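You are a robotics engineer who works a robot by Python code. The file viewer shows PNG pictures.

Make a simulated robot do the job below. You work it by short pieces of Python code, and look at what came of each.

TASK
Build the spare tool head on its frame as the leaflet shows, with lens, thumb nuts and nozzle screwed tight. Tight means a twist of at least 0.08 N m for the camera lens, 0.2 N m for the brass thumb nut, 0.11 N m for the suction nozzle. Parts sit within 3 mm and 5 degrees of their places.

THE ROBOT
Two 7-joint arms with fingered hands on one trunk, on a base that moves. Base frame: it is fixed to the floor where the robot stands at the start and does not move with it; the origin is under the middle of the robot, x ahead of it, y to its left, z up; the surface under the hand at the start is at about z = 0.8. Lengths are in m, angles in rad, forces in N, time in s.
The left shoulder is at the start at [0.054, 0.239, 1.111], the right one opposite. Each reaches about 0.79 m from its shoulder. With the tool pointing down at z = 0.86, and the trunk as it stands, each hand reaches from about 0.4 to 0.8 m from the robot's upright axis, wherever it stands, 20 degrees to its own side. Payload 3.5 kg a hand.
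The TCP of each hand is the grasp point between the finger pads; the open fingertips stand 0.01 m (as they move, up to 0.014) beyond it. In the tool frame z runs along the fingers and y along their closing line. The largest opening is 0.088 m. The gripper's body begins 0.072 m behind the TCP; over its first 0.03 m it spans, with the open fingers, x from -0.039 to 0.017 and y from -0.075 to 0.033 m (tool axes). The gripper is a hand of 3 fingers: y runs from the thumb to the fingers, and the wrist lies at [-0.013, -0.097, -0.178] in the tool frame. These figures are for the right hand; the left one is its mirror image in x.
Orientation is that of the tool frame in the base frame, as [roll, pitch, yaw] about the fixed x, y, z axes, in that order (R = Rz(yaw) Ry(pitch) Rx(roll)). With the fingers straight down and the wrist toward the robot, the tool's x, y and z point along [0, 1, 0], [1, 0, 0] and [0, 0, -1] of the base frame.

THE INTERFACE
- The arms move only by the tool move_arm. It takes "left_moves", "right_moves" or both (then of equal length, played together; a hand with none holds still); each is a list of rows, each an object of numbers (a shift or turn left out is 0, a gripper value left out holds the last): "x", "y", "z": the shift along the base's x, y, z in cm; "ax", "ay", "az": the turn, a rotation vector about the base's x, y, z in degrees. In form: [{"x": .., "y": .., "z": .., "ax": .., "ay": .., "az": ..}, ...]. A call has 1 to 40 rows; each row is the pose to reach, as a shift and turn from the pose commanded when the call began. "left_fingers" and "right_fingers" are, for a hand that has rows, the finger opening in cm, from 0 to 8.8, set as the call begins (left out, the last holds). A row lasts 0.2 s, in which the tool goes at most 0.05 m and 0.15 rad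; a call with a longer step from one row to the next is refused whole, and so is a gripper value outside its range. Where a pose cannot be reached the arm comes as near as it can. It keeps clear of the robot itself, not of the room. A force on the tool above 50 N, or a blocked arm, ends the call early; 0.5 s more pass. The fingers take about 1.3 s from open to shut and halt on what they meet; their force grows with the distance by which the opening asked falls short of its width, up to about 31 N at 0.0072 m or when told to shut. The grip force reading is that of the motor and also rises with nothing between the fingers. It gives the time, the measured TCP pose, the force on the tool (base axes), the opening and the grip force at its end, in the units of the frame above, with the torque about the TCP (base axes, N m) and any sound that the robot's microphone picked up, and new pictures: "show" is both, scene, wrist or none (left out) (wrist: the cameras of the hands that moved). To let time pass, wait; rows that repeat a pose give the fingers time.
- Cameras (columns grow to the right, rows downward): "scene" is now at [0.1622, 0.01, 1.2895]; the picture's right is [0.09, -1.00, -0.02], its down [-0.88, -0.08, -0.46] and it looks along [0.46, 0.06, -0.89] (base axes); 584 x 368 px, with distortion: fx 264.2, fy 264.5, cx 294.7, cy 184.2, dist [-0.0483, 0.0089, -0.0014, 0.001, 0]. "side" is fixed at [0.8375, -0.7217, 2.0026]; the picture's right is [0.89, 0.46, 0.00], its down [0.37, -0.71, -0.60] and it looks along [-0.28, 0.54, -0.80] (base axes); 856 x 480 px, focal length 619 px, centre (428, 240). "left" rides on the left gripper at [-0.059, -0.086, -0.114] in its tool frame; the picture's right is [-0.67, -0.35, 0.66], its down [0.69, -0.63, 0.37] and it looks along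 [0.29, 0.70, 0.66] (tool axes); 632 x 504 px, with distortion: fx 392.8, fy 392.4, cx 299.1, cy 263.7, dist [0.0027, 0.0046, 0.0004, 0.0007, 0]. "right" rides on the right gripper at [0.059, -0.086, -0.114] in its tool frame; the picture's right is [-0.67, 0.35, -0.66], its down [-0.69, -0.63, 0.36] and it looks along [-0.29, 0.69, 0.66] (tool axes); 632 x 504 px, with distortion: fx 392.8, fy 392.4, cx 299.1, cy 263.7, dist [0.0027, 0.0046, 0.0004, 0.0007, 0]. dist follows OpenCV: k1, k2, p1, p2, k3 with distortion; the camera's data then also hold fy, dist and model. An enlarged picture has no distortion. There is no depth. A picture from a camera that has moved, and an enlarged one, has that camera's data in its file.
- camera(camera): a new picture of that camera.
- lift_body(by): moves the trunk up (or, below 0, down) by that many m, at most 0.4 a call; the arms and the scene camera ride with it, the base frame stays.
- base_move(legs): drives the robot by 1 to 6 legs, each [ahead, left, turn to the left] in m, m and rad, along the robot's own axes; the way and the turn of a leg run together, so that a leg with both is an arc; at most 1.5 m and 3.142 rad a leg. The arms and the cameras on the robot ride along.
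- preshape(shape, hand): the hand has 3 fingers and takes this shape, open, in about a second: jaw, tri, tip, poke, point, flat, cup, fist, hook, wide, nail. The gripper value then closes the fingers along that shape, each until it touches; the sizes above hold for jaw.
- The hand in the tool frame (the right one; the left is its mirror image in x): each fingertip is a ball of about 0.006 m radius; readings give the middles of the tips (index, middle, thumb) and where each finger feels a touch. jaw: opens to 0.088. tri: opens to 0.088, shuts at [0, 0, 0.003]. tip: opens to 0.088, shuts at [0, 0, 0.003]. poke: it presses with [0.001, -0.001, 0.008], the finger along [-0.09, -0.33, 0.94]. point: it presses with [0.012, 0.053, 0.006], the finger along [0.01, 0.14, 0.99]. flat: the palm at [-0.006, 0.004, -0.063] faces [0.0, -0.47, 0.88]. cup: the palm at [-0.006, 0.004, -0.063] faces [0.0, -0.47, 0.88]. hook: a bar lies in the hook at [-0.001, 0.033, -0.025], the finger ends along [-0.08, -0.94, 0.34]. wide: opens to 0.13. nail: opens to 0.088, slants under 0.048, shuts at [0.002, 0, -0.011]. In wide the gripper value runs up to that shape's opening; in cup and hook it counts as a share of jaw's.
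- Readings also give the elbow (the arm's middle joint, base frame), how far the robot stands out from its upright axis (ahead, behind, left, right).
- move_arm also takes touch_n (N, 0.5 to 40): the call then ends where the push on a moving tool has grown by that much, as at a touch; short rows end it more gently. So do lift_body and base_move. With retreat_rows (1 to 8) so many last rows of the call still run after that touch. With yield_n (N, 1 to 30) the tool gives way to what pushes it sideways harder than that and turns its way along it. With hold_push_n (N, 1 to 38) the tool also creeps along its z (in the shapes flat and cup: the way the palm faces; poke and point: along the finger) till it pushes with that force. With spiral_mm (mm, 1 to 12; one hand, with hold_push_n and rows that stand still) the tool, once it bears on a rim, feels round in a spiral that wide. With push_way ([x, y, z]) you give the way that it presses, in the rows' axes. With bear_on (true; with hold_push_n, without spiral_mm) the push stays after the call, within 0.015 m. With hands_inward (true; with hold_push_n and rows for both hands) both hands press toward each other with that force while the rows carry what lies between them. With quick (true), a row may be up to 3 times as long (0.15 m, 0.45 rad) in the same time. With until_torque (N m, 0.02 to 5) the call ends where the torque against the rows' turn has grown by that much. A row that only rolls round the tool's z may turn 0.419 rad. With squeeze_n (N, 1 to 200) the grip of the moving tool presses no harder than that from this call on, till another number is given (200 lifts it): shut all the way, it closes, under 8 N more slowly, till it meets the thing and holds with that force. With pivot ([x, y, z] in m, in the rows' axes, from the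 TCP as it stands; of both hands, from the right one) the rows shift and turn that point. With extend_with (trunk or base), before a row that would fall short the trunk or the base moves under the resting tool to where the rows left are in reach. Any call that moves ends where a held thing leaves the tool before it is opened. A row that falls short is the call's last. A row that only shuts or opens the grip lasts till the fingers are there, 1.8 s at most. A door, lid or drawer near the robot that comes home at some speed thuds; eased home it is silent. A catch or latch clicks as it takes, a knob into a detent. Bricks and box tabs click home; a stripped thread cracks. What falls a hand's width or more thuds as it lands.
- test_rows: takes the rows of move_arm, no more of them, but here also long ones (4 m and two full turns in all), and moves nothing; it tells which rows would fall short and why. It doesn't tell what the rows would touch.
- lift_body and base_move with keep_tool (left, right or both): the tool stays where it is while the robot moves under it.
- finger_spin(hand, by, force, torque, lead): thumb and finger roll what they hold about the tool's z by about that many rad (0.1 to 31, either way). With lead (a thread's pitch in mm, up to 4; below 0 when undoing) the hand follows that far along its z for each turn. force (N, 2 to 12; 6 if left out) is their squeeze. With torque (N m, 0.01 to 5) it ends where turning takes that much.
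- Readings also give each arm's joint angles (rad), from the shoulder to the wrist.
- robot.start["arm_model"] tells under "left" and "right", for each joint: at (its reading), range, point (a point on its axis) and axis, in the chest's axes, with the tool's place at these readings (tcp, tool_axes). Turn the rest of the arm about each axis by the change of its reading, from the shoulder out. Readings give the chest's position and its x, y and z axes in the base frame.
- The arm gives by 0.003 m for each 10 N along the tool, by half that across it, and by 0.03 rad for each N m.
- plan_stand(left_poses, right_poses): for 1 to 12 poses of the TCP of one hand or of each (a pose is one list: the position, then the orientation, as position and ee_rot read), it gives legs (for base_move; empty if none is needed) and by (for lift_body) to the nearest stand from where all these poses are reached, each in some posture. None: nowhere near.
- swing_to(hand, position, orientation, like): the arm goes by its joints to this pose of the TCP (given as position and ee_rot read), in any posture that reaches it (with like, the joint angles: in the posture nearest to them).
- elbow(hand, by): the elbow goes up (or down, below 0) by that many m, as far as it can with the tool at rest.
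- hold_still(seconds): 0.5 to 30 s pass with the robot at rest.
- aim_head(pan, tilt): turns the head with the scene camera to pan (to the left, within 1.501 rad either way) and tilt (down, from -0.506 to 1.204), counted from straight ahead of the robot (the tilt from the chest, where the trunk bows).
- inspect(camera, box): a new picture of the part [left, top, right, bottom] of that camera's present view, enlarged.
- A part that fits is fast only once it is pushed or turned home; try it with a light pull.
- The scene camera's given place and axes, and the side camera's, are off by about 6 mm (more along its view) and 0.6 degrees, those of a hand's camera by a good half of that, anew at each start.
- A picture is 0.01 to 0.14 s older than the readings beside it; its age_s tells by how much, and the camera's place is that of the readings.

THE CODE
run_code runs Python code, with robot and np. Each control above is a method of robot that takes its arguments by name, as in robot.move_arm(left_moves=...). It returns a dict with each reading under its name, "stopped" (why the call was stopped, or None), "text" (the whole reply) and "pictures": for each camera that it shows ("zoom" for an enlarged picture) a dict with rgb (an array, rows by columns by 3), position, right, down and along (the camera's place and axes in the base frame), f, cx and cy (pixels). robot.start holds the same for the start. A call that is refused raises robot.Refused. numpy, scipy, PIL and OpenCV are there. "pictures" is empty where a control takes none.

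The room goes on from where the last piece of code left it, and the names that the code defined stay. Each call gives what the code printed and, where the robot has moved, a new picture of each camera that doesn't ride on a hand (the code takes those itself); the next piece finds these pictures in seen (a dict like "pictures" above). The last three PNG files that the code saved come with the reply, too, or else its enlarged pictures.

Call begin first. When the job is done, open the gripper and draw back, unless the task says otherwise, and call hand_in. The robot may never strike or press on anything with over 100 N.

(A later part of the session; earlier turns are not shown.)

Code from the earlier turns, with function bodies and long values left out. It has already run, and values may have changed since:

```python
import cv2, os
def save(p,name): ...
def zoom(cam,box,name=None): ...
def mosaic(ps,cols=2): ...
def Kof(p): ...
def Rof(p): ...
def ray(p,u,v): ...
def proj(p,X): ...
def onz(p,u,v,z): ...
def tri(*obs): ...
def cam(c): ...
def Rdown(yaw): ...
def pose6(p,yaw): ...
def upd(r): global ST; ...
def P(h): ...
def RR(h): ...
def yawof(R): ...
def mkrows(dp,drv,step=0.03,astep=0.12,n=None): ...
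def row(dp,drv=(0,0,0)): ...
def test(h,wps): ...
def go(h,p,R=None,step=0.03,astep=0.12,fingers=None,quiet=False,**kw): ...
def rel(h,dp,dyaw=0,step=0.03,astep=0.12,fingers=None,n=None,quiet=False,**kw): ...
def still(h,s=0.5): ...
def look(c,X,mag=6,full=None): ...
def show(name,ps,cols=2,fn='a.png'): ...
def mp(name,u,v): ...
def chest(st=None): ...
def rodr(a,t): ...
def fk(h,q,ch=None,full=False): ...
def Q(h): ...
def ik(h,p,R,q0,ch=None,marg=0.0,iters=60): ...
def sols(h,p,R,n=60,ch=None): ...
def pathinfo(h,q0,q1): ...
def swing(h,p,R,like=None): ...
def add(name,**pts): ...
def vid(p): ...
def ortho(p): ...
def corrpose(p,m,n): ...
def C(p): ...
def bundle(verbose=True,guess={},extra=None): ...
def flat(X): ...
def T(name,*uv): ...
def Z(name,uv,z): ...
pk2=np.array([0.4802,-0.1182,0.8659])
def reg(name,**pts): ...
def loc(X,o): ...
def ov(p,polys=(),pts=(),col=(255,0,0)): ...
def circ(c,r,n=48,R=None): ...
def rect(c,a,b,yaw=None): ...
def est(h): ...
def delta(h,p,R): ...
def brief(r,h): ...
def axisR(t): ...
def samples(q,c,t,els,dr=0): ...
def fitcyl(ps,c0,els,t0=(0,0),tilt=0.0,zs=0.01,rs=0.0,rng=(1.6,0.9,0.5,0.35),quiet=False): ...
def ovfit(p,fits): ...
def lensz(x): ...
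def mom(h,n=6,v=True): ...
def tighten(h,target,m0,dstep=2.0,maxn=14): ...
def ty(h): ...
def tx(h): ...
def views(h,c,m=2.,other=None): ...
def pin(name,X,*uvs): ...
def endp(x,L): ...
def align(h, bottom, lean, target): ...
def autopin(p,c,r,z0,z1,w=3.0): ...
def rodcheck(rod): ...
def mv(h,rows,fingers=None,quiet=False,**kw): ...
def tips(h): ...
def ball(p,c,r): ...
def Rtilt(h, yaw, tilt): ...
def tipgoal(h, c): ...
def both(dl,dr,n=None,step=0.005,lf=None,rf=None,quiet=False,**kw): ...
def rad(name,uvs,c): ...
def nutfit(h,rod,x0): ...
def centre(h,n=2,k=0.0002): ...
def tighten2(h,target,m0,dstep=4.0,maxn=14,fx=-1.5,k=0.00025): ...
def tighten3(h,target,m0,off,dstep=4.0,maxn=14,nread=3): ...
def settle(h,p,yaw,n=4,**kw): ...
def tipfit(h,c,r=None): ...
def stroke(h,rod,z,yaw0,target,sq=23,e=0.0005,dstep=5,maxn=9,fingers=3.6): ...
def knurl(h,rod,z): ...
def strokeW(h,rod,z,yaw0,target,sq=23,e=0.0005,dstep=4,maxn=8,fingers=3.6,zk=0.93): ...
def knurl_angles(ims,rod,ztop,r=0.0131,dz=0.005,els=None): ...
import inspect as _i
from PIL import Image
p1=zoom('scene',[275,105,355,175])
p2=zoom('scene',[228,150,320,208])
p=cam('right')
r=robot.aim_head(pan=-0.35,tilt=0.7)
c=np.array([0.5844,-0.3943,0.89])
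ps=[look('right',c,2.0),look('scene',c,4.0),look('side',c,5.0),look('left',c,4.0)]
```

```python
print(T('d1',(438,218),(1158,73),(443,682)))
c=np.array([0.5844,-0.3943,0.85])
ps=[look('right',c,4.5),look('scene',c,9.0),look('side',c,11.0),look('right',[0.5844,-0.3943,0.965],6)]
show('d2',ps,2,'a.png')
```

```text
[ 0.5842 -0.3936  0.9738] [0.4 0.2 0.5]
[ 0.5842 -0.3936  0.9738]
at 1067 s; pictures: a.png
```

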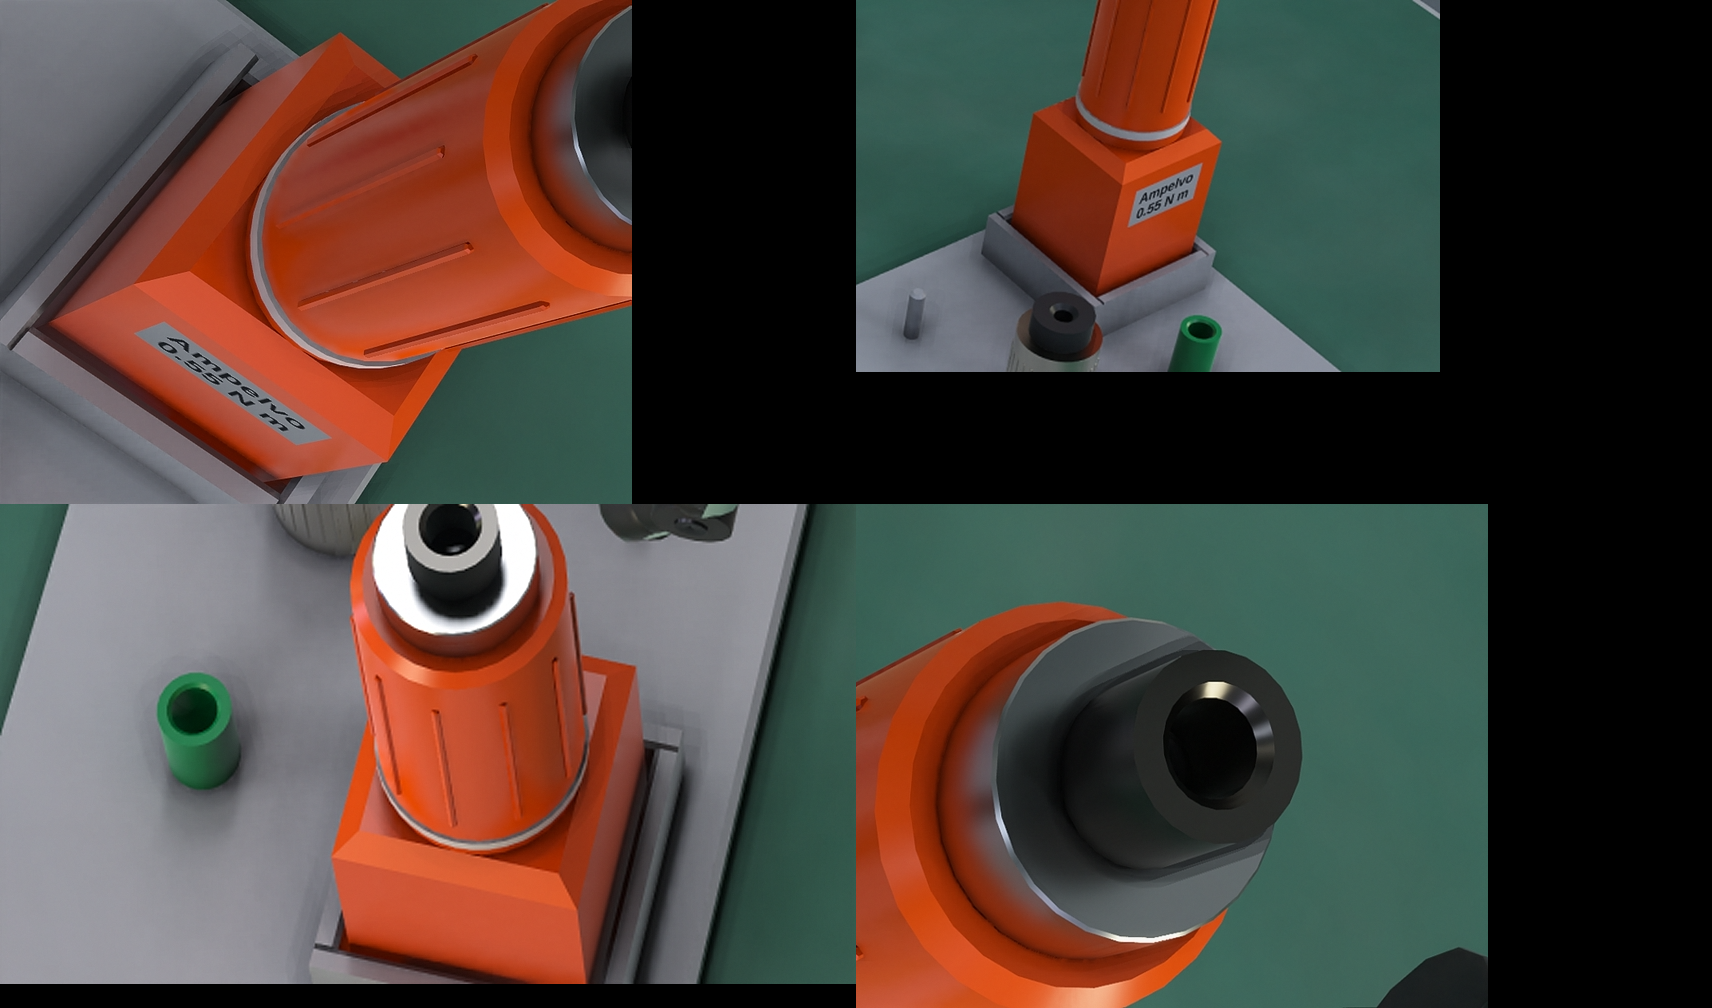

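```python
FLd=T('d2',(134,284),(1124,167))
FRd=T('d2',(388,461),(1221,142),(333,856))
BLd=T('d2',(341,33),(1034,116),(636,666))
z=np.mean([FLd[2],FRd[2],BLd[2]]);print(z)
for nm,uvs in [('right',[(134,284),(388,461),(341,33)]),('scene',[(1124,167),(1221,142),(1034,116)])]:
    a,b,c_=[Z('d2',uv,z) for uv in uvs]
    print(nm,np.linalg.norm(a-b),np.linalg.norm(a-c_),np.degrees(np.arctan2((a-b)[1],(a-b)[0]))-90,np.degrees(np.arctan2((c_-a)[1],(c_-a)[0])),(b+c_)/2)
a,b,c_=[Z('d2',uv,z) for uv in [(333,856),(578,909),(636,666)]]
print('side',np.linalg.norm(a-b),np.linalg.norm(b-c_),np.degrees(np.arctan2((b-a)[1],(b-a)[0])),np.degrees(np.arctan2((c_-b)[1],(c_-b)[0]))-90,(a+c_)/2)
```

```text
[ 0.5576 -0.3783  0.8779] [0.4 0.4]
[ 0.5698 -0.4197  0.8704] [0.6 0.2 0.4]
[ 0.599  -0.3685  0.8698] [0.8 0.5 0.4]
0.8726673964615507
right 0.041387302389000215 0.04134042256372137 15.283197413325198 15.107737831717579 [ 0.5841 -0.3936  0.8727]
scene 0.03564422068313265 0.03491357467997701 5.074997385266414 27.252594256559775 [ 0.5809 -0.3919  0.8727]
side 0.041692411327523535 0.04162826730222002 15.17172354429008 15.384851725628607 [ 0.5846 -0.3951  0.8727]
at 1067 s; pictures: none, as the robot has not moved
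```

```python
D=np.array([0.5842,-0.3937,0.9738])
c=np.array([0.5844,-0.3943,0.93])
ps=[look('right',c,3.0),look('scene',c,7.0),look('side',c,8.0)]
DRV=[('all',0.0075,0),('near',0.0135,-0.014),('sil',0.018,-0.03,-0.09)]
x=fitcyl(ps,D,[('all',0.0075,0)],rs=0.001)
x2=fitcyl(ps,D,[('near',0.0135,-0.014)],rs=0.001)
x3=fitcyl(ps,D,[('sil',0.018,-0.035,-0.09)],rs=0.001,zs=1e-4)
polys=[circ(D+[0,0,-0.014],0.0135),circ(D+[0,0,-0.028],0.018),circ(D,0.0075)]
show('d3',[ov(p,polys) for p in ps],2,'a.png')
```

```text
fit [ 0.5845 -0.3937  0.9744] lean deg [-0.  0.] dr mm -0.10 inliers 81 / 91
fit [ 0.583  -0.3931  0.9705] lean deg [-0.  0.] dr mm -0.94 inliers 34 / 38
fit [ 0.5835 -0.3933  0.9738] lean deg [ 0. -0.] dr mm -0.60 inliers 62 / 65
at 1067 s; pictures: a.png
```

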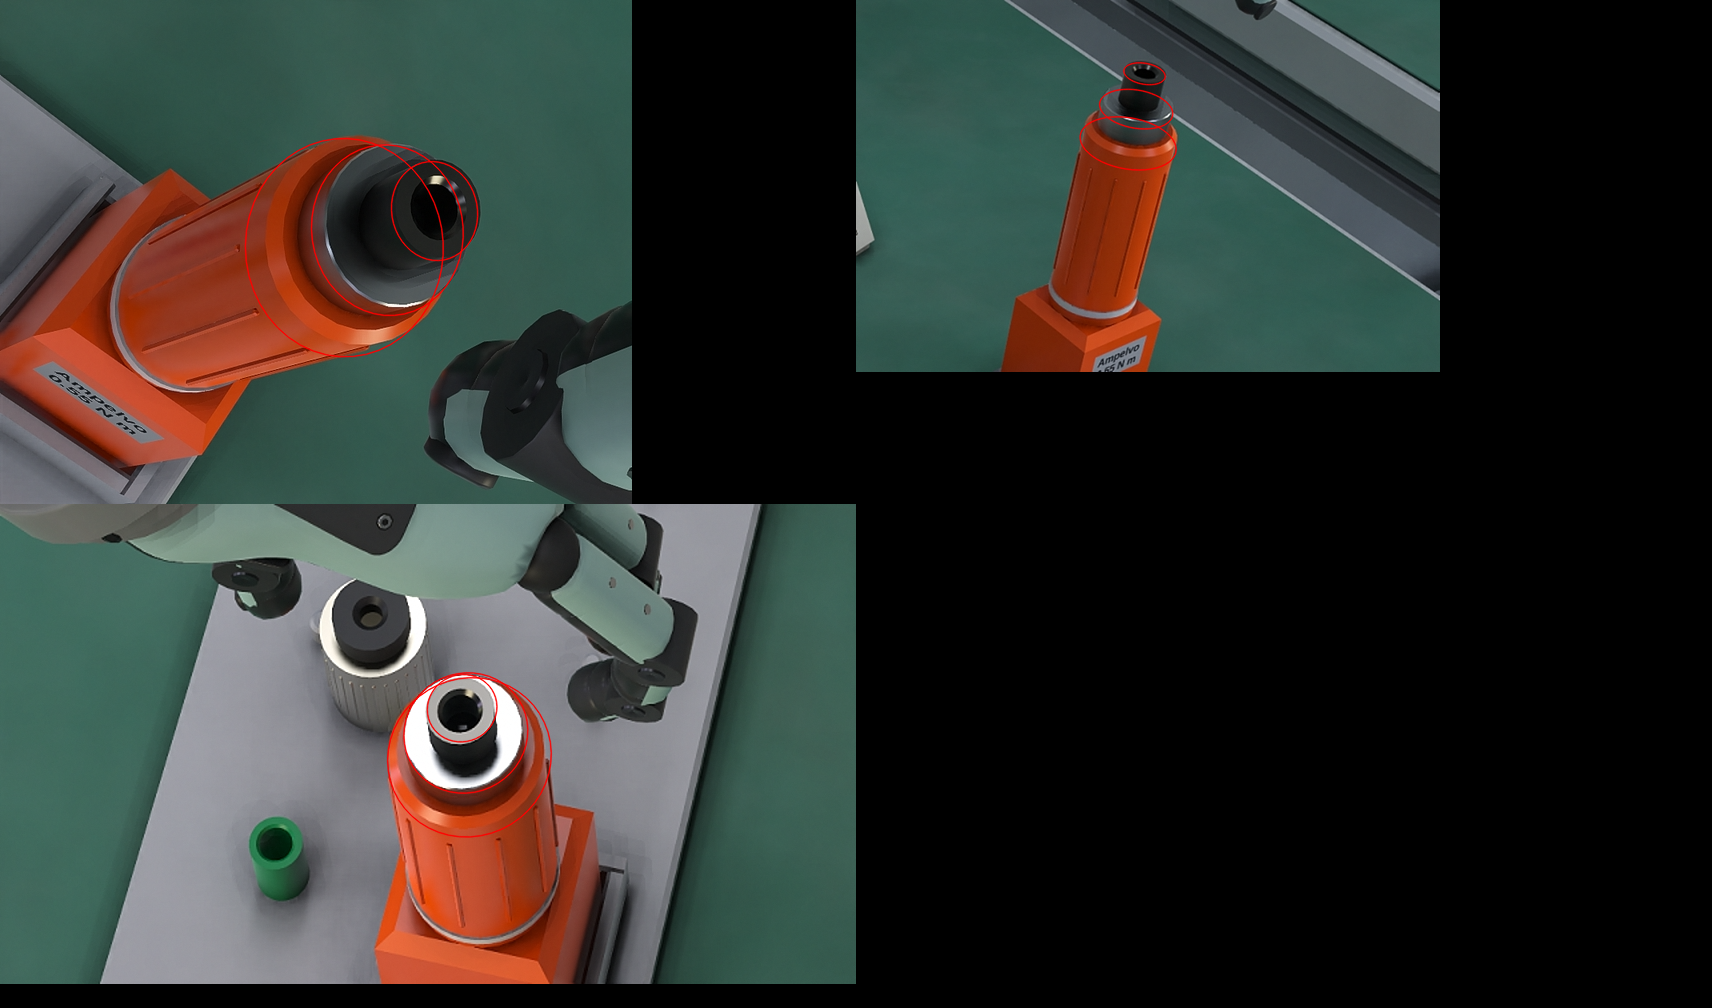

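```python
DRV=[('all',0.0074,0),('near',0.0128,-0.0118),('sil',0.0174,-0.035,-0.09)]
D=np.array([0.5840,-0.3936,0.9740])
g=np.array([D[0],D[1],0.935])-ty('right')*0.0005
go('right',[g[0],g[1],0.985],15,fingers=5.6)
go('right',g,15,step=0.008,touch_n=4)
c=np.array([0.5844,-0.3943,0.935])
ps=views('right',c,2.0)
show('d4',ps,2,'a.png')
```

```text
[right] t=1067.8 p=[ 0.582 -0.393  0.985] yaw=15.0 zdir=[-0.0042 -0.0022] F=[0.4, 0.4, 0.0] M=[-0.03, 0.02, 0.02] w=0.0537 g=0.1 stop=None
[right] t=1070.2 p=[ 0.5839 -0.3939  0.9358] yaw=15.1 zdir=[-0.0042 -0.0022] F=[0.4, -0.3, -0.1] M=[0.03, 0.01, 0.0] w=0.057 g=0.0 stop=None
at 1070 s; pictures: scene, side, a.png
```

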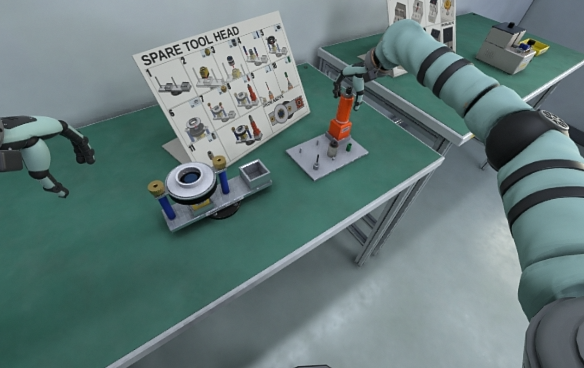

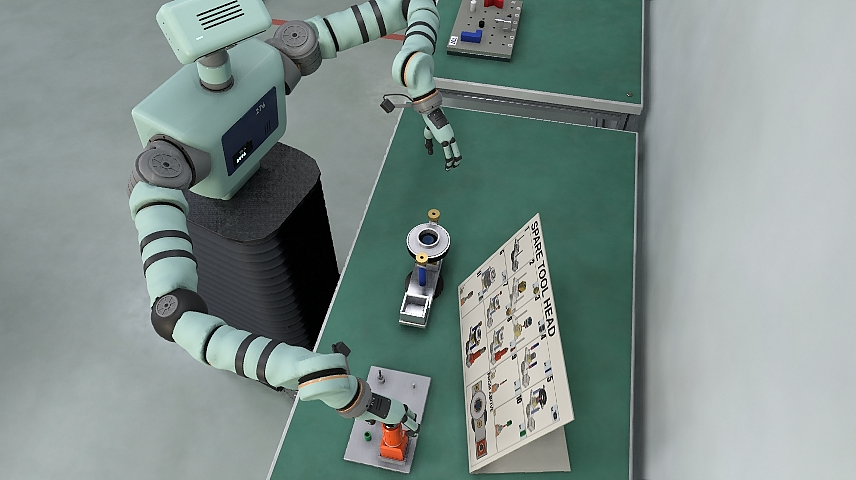

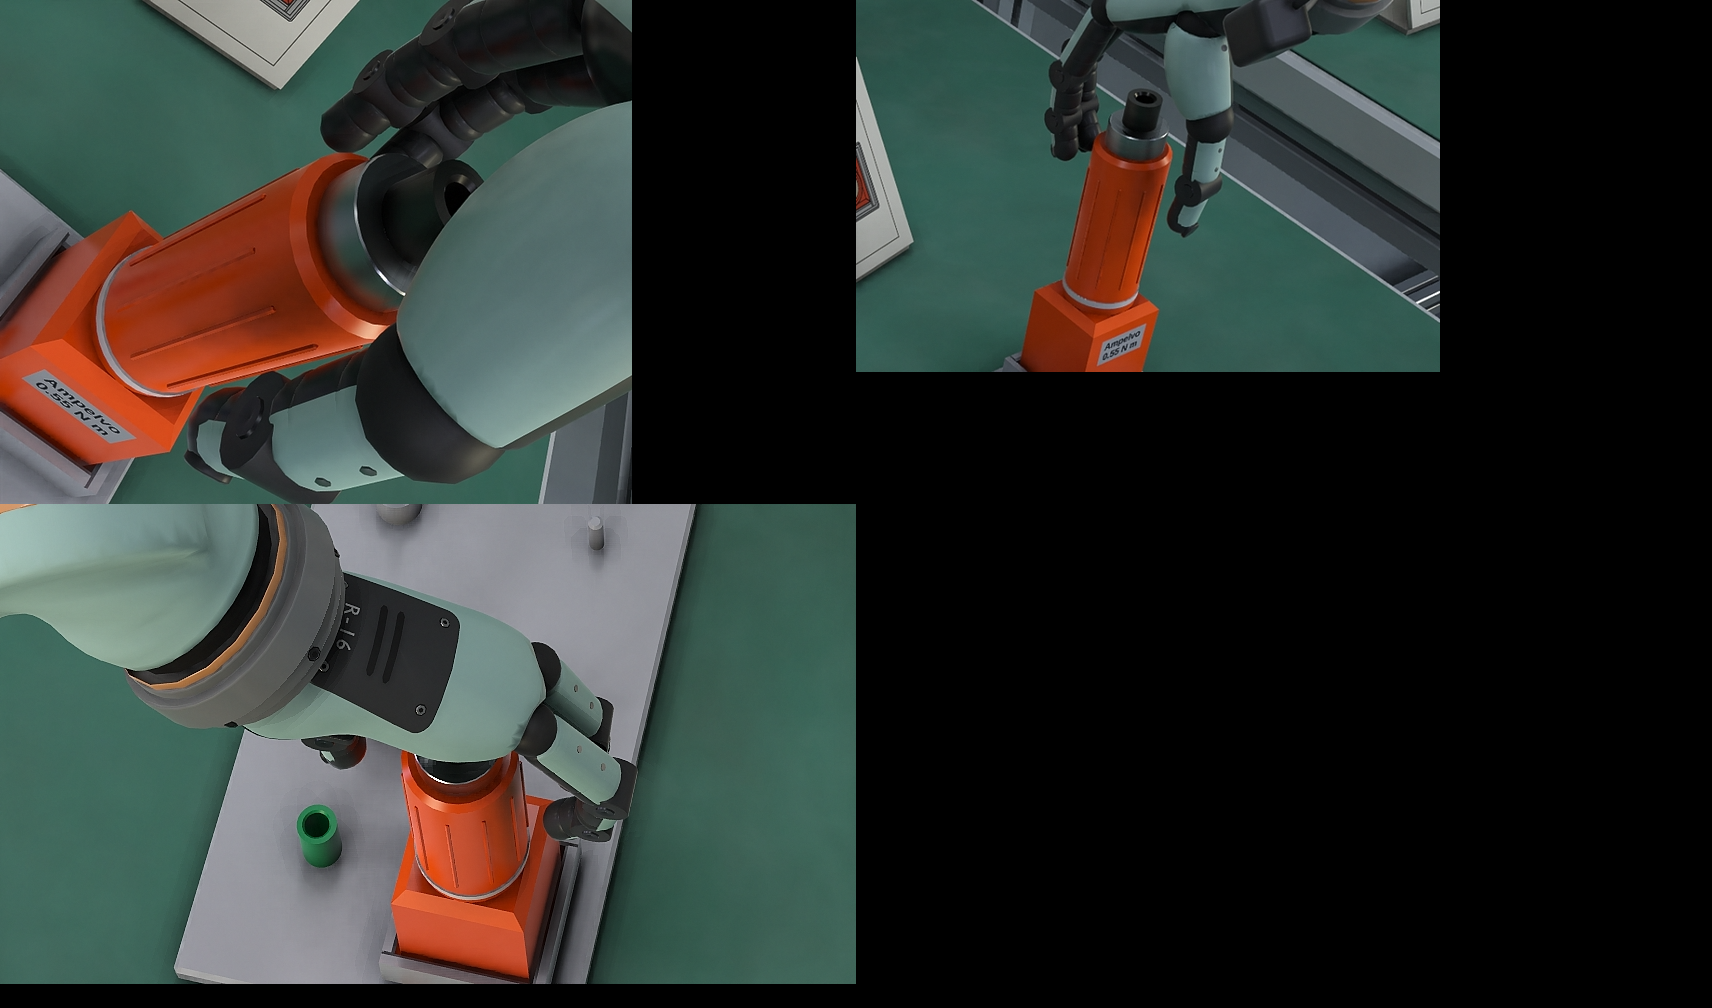

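```python
x=fitcyl(ps[:1],D,[('near',0.0128,-0.0118),('sil',0.0174,-0.035,-0.09)],zs=0.001)
print('tool-frame offset',RR('right').inv().apply(x[:3]-P('right'))*1000)
r=robot.move_arm(right_moves=[{}]*4,right_fingers=4.2); upd(r)
r=robot.move_arm(right_moves=[{}]*8,right_fingers=0,squeeze_n=5); upd(r); brief(r,'right'); print(r['right_fingertips'],r['right_touch'])
r=robot.move_arm(right_moves=[{}]*5,right_fingers=0,squeeze_n=18); upd(r); brief(r,'right'); print(r['right_fingertips'],r['right_touch'])
ps=views('right',c,2.0)
show('d4',ps,2,'a.png')
```

```text
fit [ 0.5844 -0.395   0.9736] lean deg [-0. -0.] dr mm -0.00 inliers 32 / 42
tool-frame offset [ -1.193    0.0285 -37.7912]
[right] t=1074.2 p=[ 0.5841 -0.3936  0.9358] yaw=15.0 zdir=[-0.0047 -0.0002] F=[1.7, 1.1, 1.2] M=[0.0, -0.02, -0.03] w=0.0274 g=5.2 stop=None
   > right_mean force: [0.56, 0.21, -0.02]
   > right_touch: [[0.0063, 0.0157, 0.0034], [-0.0071, 0.0163, 0.0036], [-0.001, -0.0167, 0.0033]]
[[0.0071, 0.0203, 0.0036], [-0.0069, 0.021, 0.004], [0.0002, -0.021, 0.0035]] [[0.0063, 0.0157, 0.0034], [-0.0071, 0.0163, 0.0036], [-0.001, -0.0167, 0.0033]]
[right] t=1075.2 p=[ 0.584  -0.3936  0.9357] yaw=15.1 zdir=[-0.0047 -0.0002] F=[-0.1, 0.8, 0.0] M=[0.01, 0.0, 0.01] w=0.0252 g=13.1 stop=None
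   > right_mean force: [0.26, 0.77, -0.09]
   > right_touch: [[0.0052, 0.0164, 0.0042], [-0.007, 0.0175, 0.0028], [0.0, -0.0171, 0.0032]]
[[0.0066, 0.019, 0.004], [-0.0083, 0.0202, 0.0026], [0.0003, -0.0202, 0.0029]] [[0.0052, 0.0164, 0.0042], [-0.007, 0.0175, 0.0028], [0.0, -0.0171, 0.0032]]
at 1075 s; pictures: scene, side, a.png
```

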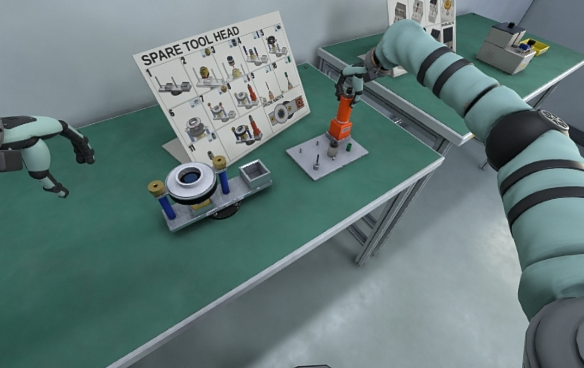

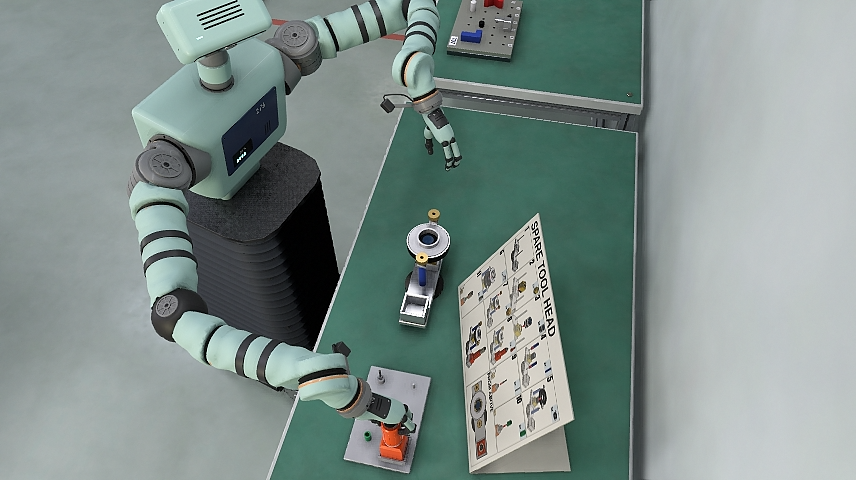

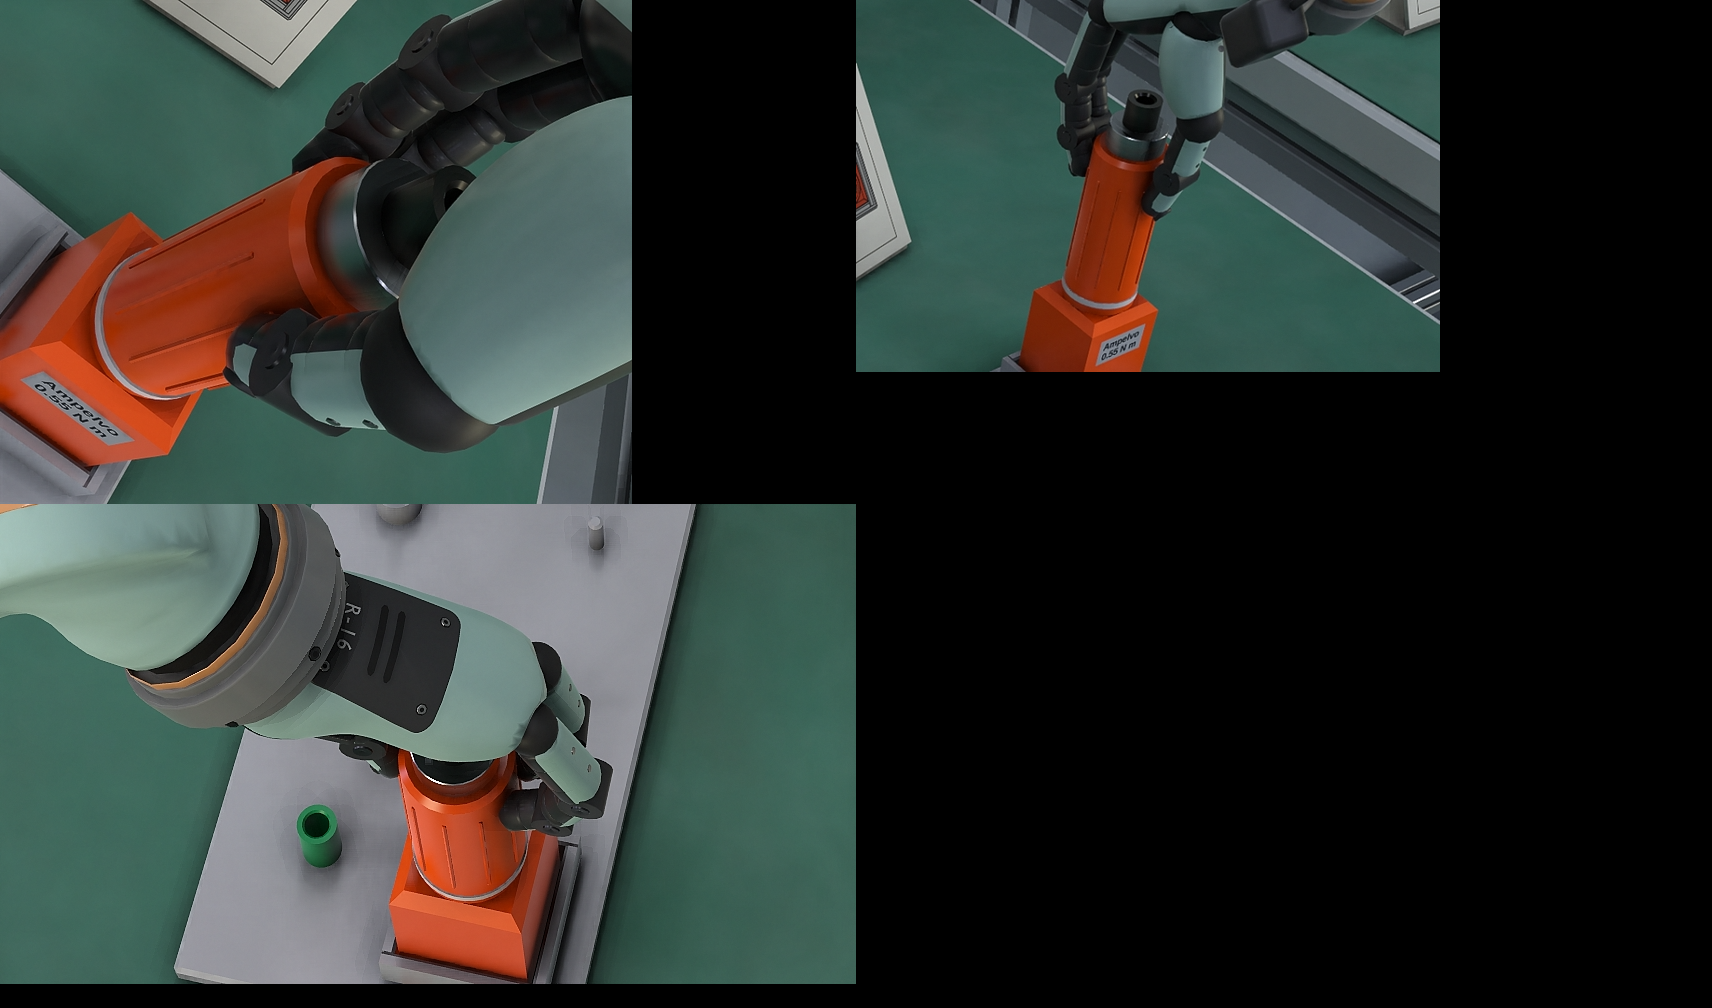

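```python
still('right',0.8)
ref=look('right',c,2.0)
rel('right',[0,0,0.006],step=0.002)
r=upd(robot.hold_still(seconds=2.0)); brief(r,'right'); print(r['right_fingertips'])
p2=look('right',P('right')+[0,0,-0.001],2.0)
show('d5',[ref,p2,look('scene',[0.584,-0.394,0.85],8),look('side',[0.584,-0.394,0.85],8)],2,'a.png')
```

```text
[right] t=1076.0 p=[ 0.584  -0.3936  0.9358] yaw=15.1 zdir=[-0.0047 -0.0002] F=[0.5, 0.9, 0.2] M=[0.02, 0.01, 0.02] w=0.025 g=13.0 stop=None
   > right_mean force: [0.16, 0.72, 0.03]
   > right_touch: [[0.0055, 0.016, 0.0037], [-0.0065, 0.0164, 0.0029], [0.0, -0.0164, 0.003]]
[right] t=1077.0 p=[ 0.5838 -0.3944  0.939 ] yaw=15.1 zdir=[ 0.0011 -0.0018] F=[-0.5, 0.4, -4.4] M=[0.0, 0.01, -0.02] w=0.0245 g=17.9 stop=None
   > right_touch: [[0.0065, 0.0155, 0.0035], [-0.0081, 0.0168, 0.0028], [0.0, -0.0157, 0.0034]]
[right] t=1079.0 p=[ 0.584  -0.3942  0.9389] yaw=15.1 zdir=[ 0.0011 -0.0018] F=[0.7, 0.1, -3.7] M=[-0.01, 0.01, -0.03] w=0.0243 g=18.2 stop=None
   > right_mean force: [-0.14, -0.04, -4.15]
   > right_touch: [[0.0052, 0.0154, 0.0032], [-0.0071, 0.0159, 0.0036], [0.0002, -0.017, 0.0029]]
[[0.0076, 0.0191, 0.0032], [-0.0083, 0.0202, 0.0026], [0.0011, -0.0203, 0.0037]]
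at 1079 s; pictures: scene, side, a.png
```

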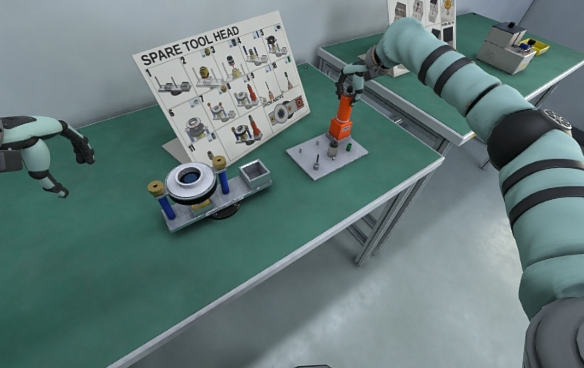

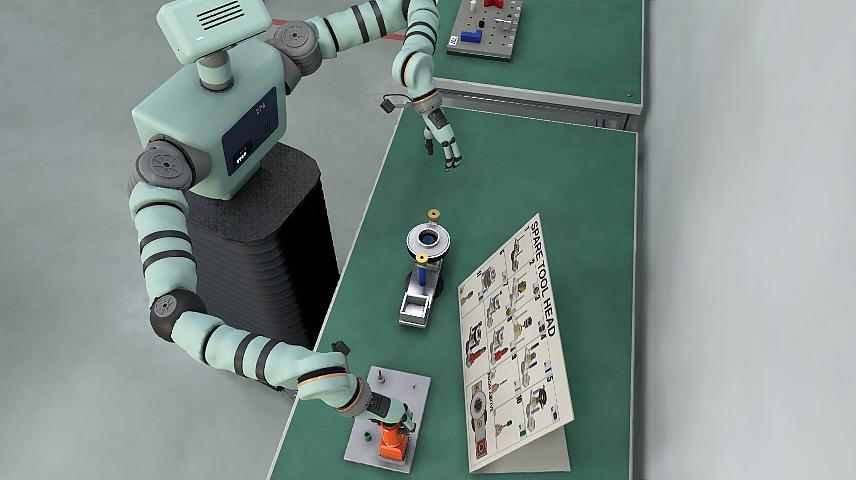

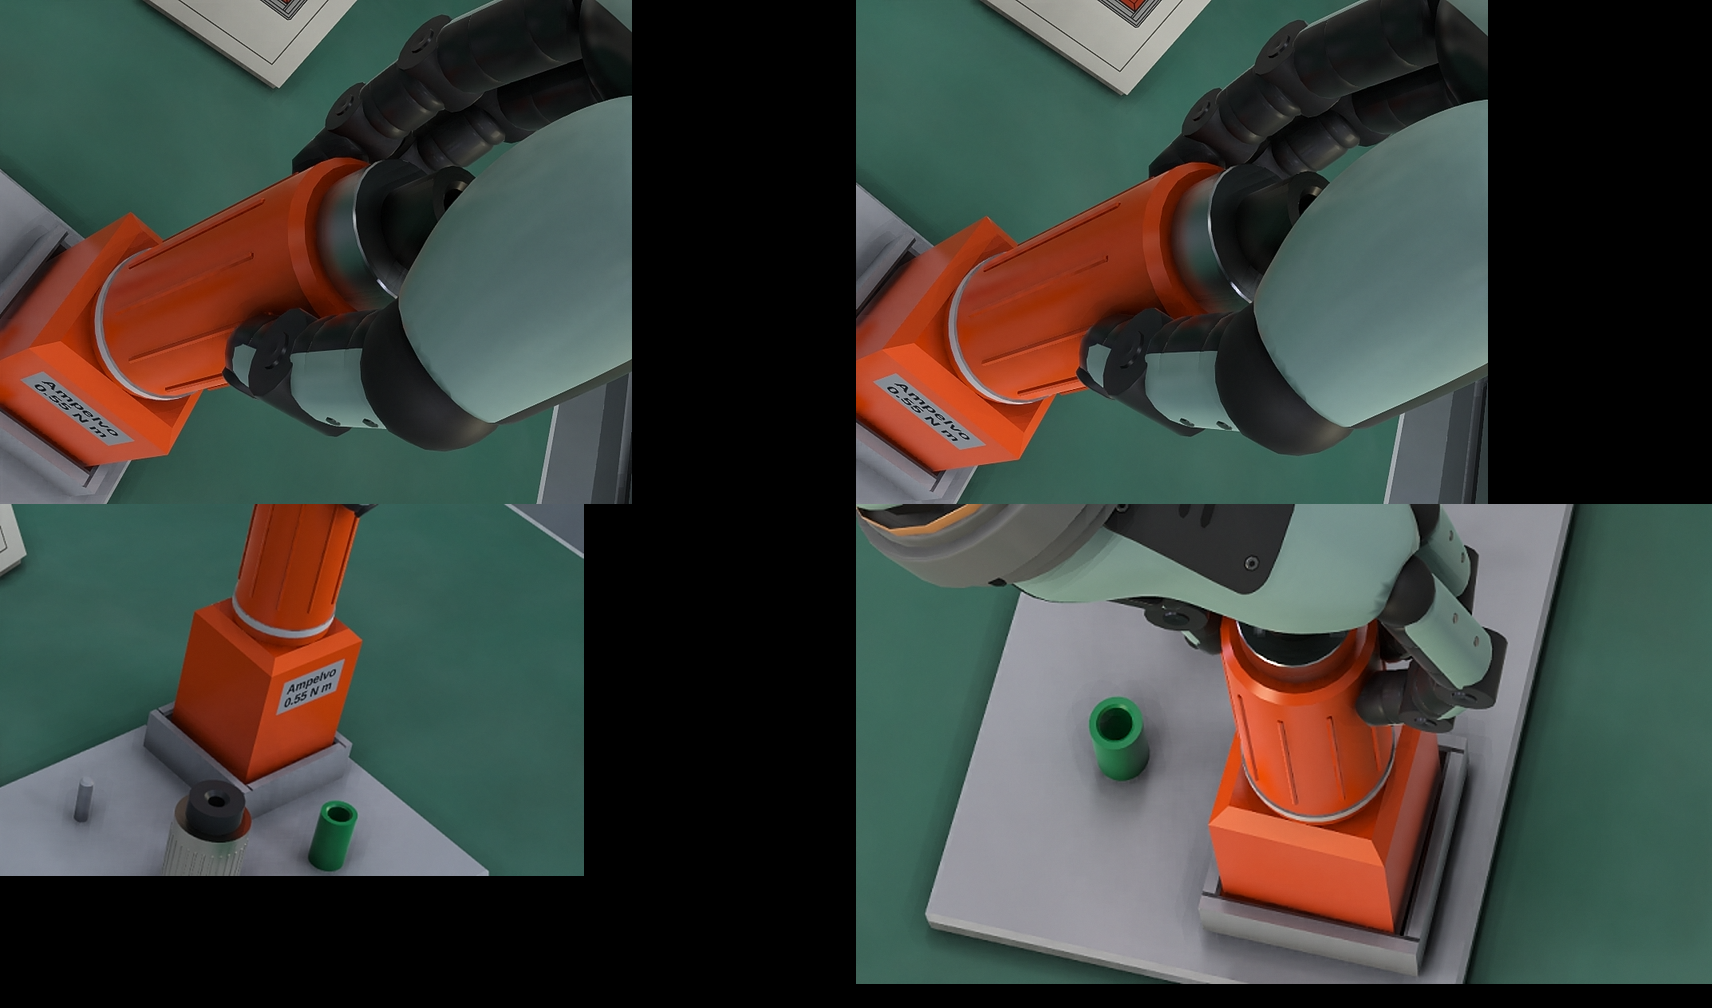

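```python
box=[100,200,350,420]
a=zoom('right',box)
r=upd(robot.hold_still(seconds=4.0))
b=zoom('right',box)
ga,gb=[cv2.cvtColor(x['rgb'],cv2.COLOR_RGB2GRAY).astype(np.float32) for x in (a,b)]
print('creep px',cv2.phaseCorrelate(ga,gb))
rel('right',[0,0,0.02],step=0.004,touch_n=5)
go('right',[0.584,-0.394,1.02],15,step=0.012)
b2=zoom('right',box)
show('d6',[a,b2,look('scene',[0.584,-0.394,0.92],5),look('side',[0.584,-0.394,0.92],6)],2,'a.png')
```

```text
creep px ((0.9871995233446, 0.5826390985305068), 0.9594694521278143)
[right] t=1084.5 p=[ 0.5827 -0.3941  0.9611] yaw=15.1 zdir=[-0.001  -0.0023] F=[0.0, -0.9, -3.8] M=[0.01, 0.01, 0.0] w=0.024 g=18.3 stop=None
   > right_touch: [[0.0061, 0.0158, 0.0029], [-0.0071, 0.017, 0.0036], [-0.0014, -0.017, 0.0034]]
[right] t=1085.9 p=[ 0.5832 -0.3944  1.0197] yaw=15.1 zdir=[-0.001  -0.0023] F=[0.2, 0.3, -4.0] M=[-0.01, 0.0, -0.04] w=0.024 g=17.9 stop=None
   > right_touch: [[0.006, 0.0156, 0.0032], [-0.0075, 0.0171, 0.0023], [-0.0009, -0.0175, 0.0033]]
at 1086 s; pictures: scene, side, a.png
```

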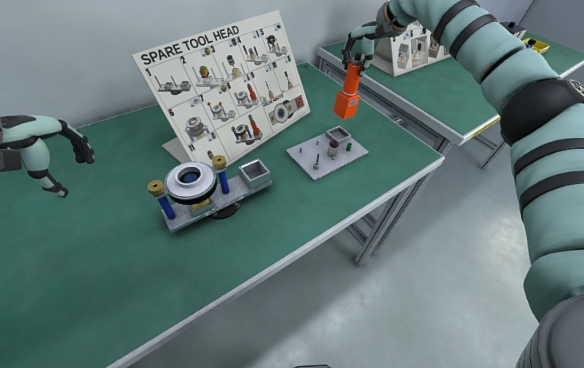

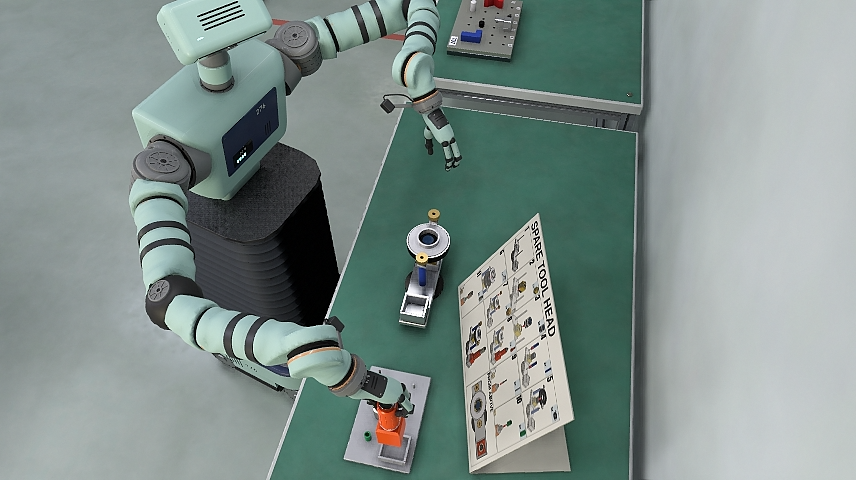

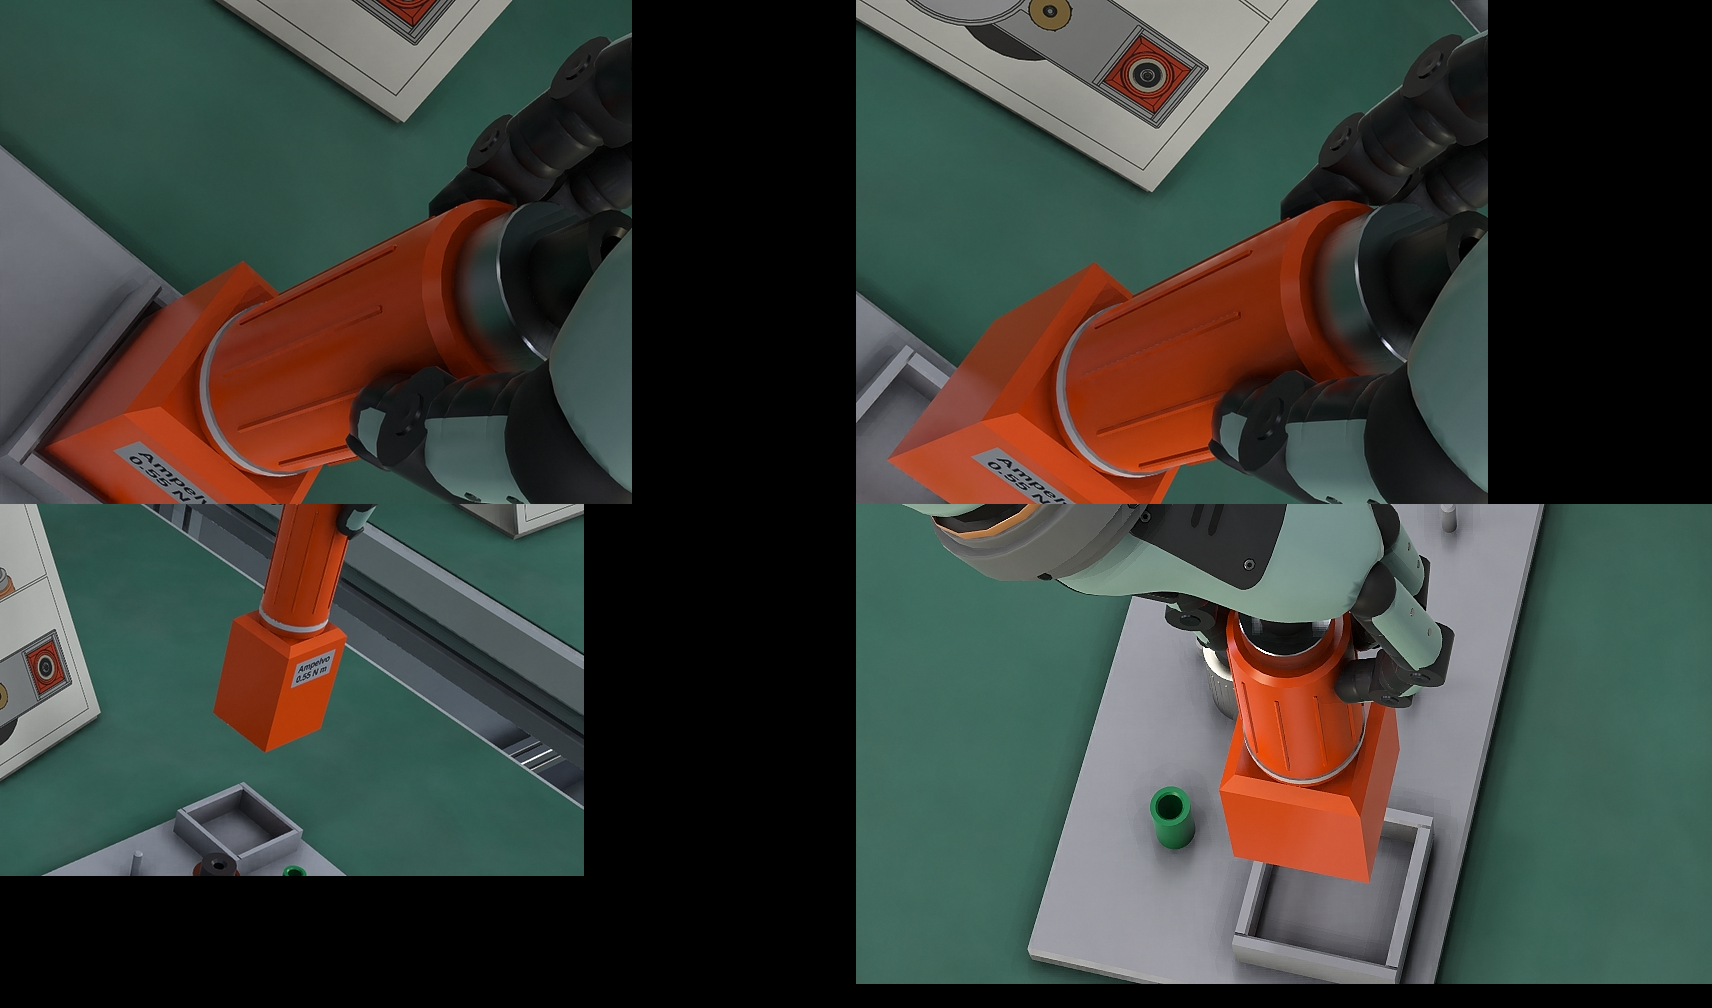

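```python
go('right',[pk2[0],pk2[1],1.02],15.2,step=0.015)
r=robot.aim_head(pan=-0.15,tilt=0.75); upd(r)
print(test('left',[([0.35,0.10,1.0],-45),([0.35,-0.02,0.96],-55)]))
settle('right',[pk2[0],pk2[1],1.004],15.2,n=2); still('right')
c=pk2+[0,0,0.02]
ps=[look('right',c,4),look('scene',c,7),look('side',c,9)]
show('d7',ps,2,'a.png')
```

```text
[right] t=1090.9 p=[ 0.4799 -0.1171  1.0214] yaw=15.1 zdir=[-0.0005 -0.0043] F=[0.4, 0.4, -4.6] M=[0.01, -0.02, 0.0] w=0.0248 g=18.2 stop=None
   > right_touch: [[0.0047, 0.0159, 0.0023], [-0.0079, 0.0153, 0.0034], [0.0, -0.0172, 0.0032]]
every row is in reach
left fingertips at the last pose, as now bent (base frame): [[0.362, -0.05, 0.956], [0.373, -0.042, 0.957], [0.332, 0.005, 0.957]]
None
[right] t=1095.6 p=[ 0.4801 -0.1184  1.0042] yaw=15.0 zdir=[0.0002 0.0052] F=[-0.9, 0.2, -3.8] M=[0.01, 0.0, -0.02] w=0.0239 g=18.4 stop=None
   > right_mean force: [0.25, -0.53, -4.46]
   > right_touch: [[0.0056, 0.0163, 0.0028], [-0.0059, 0.0165, 0.0033], [-0.0002, -0.0169, 0.0021]]
at 1096 s; pictures: scene, side, a.png
```

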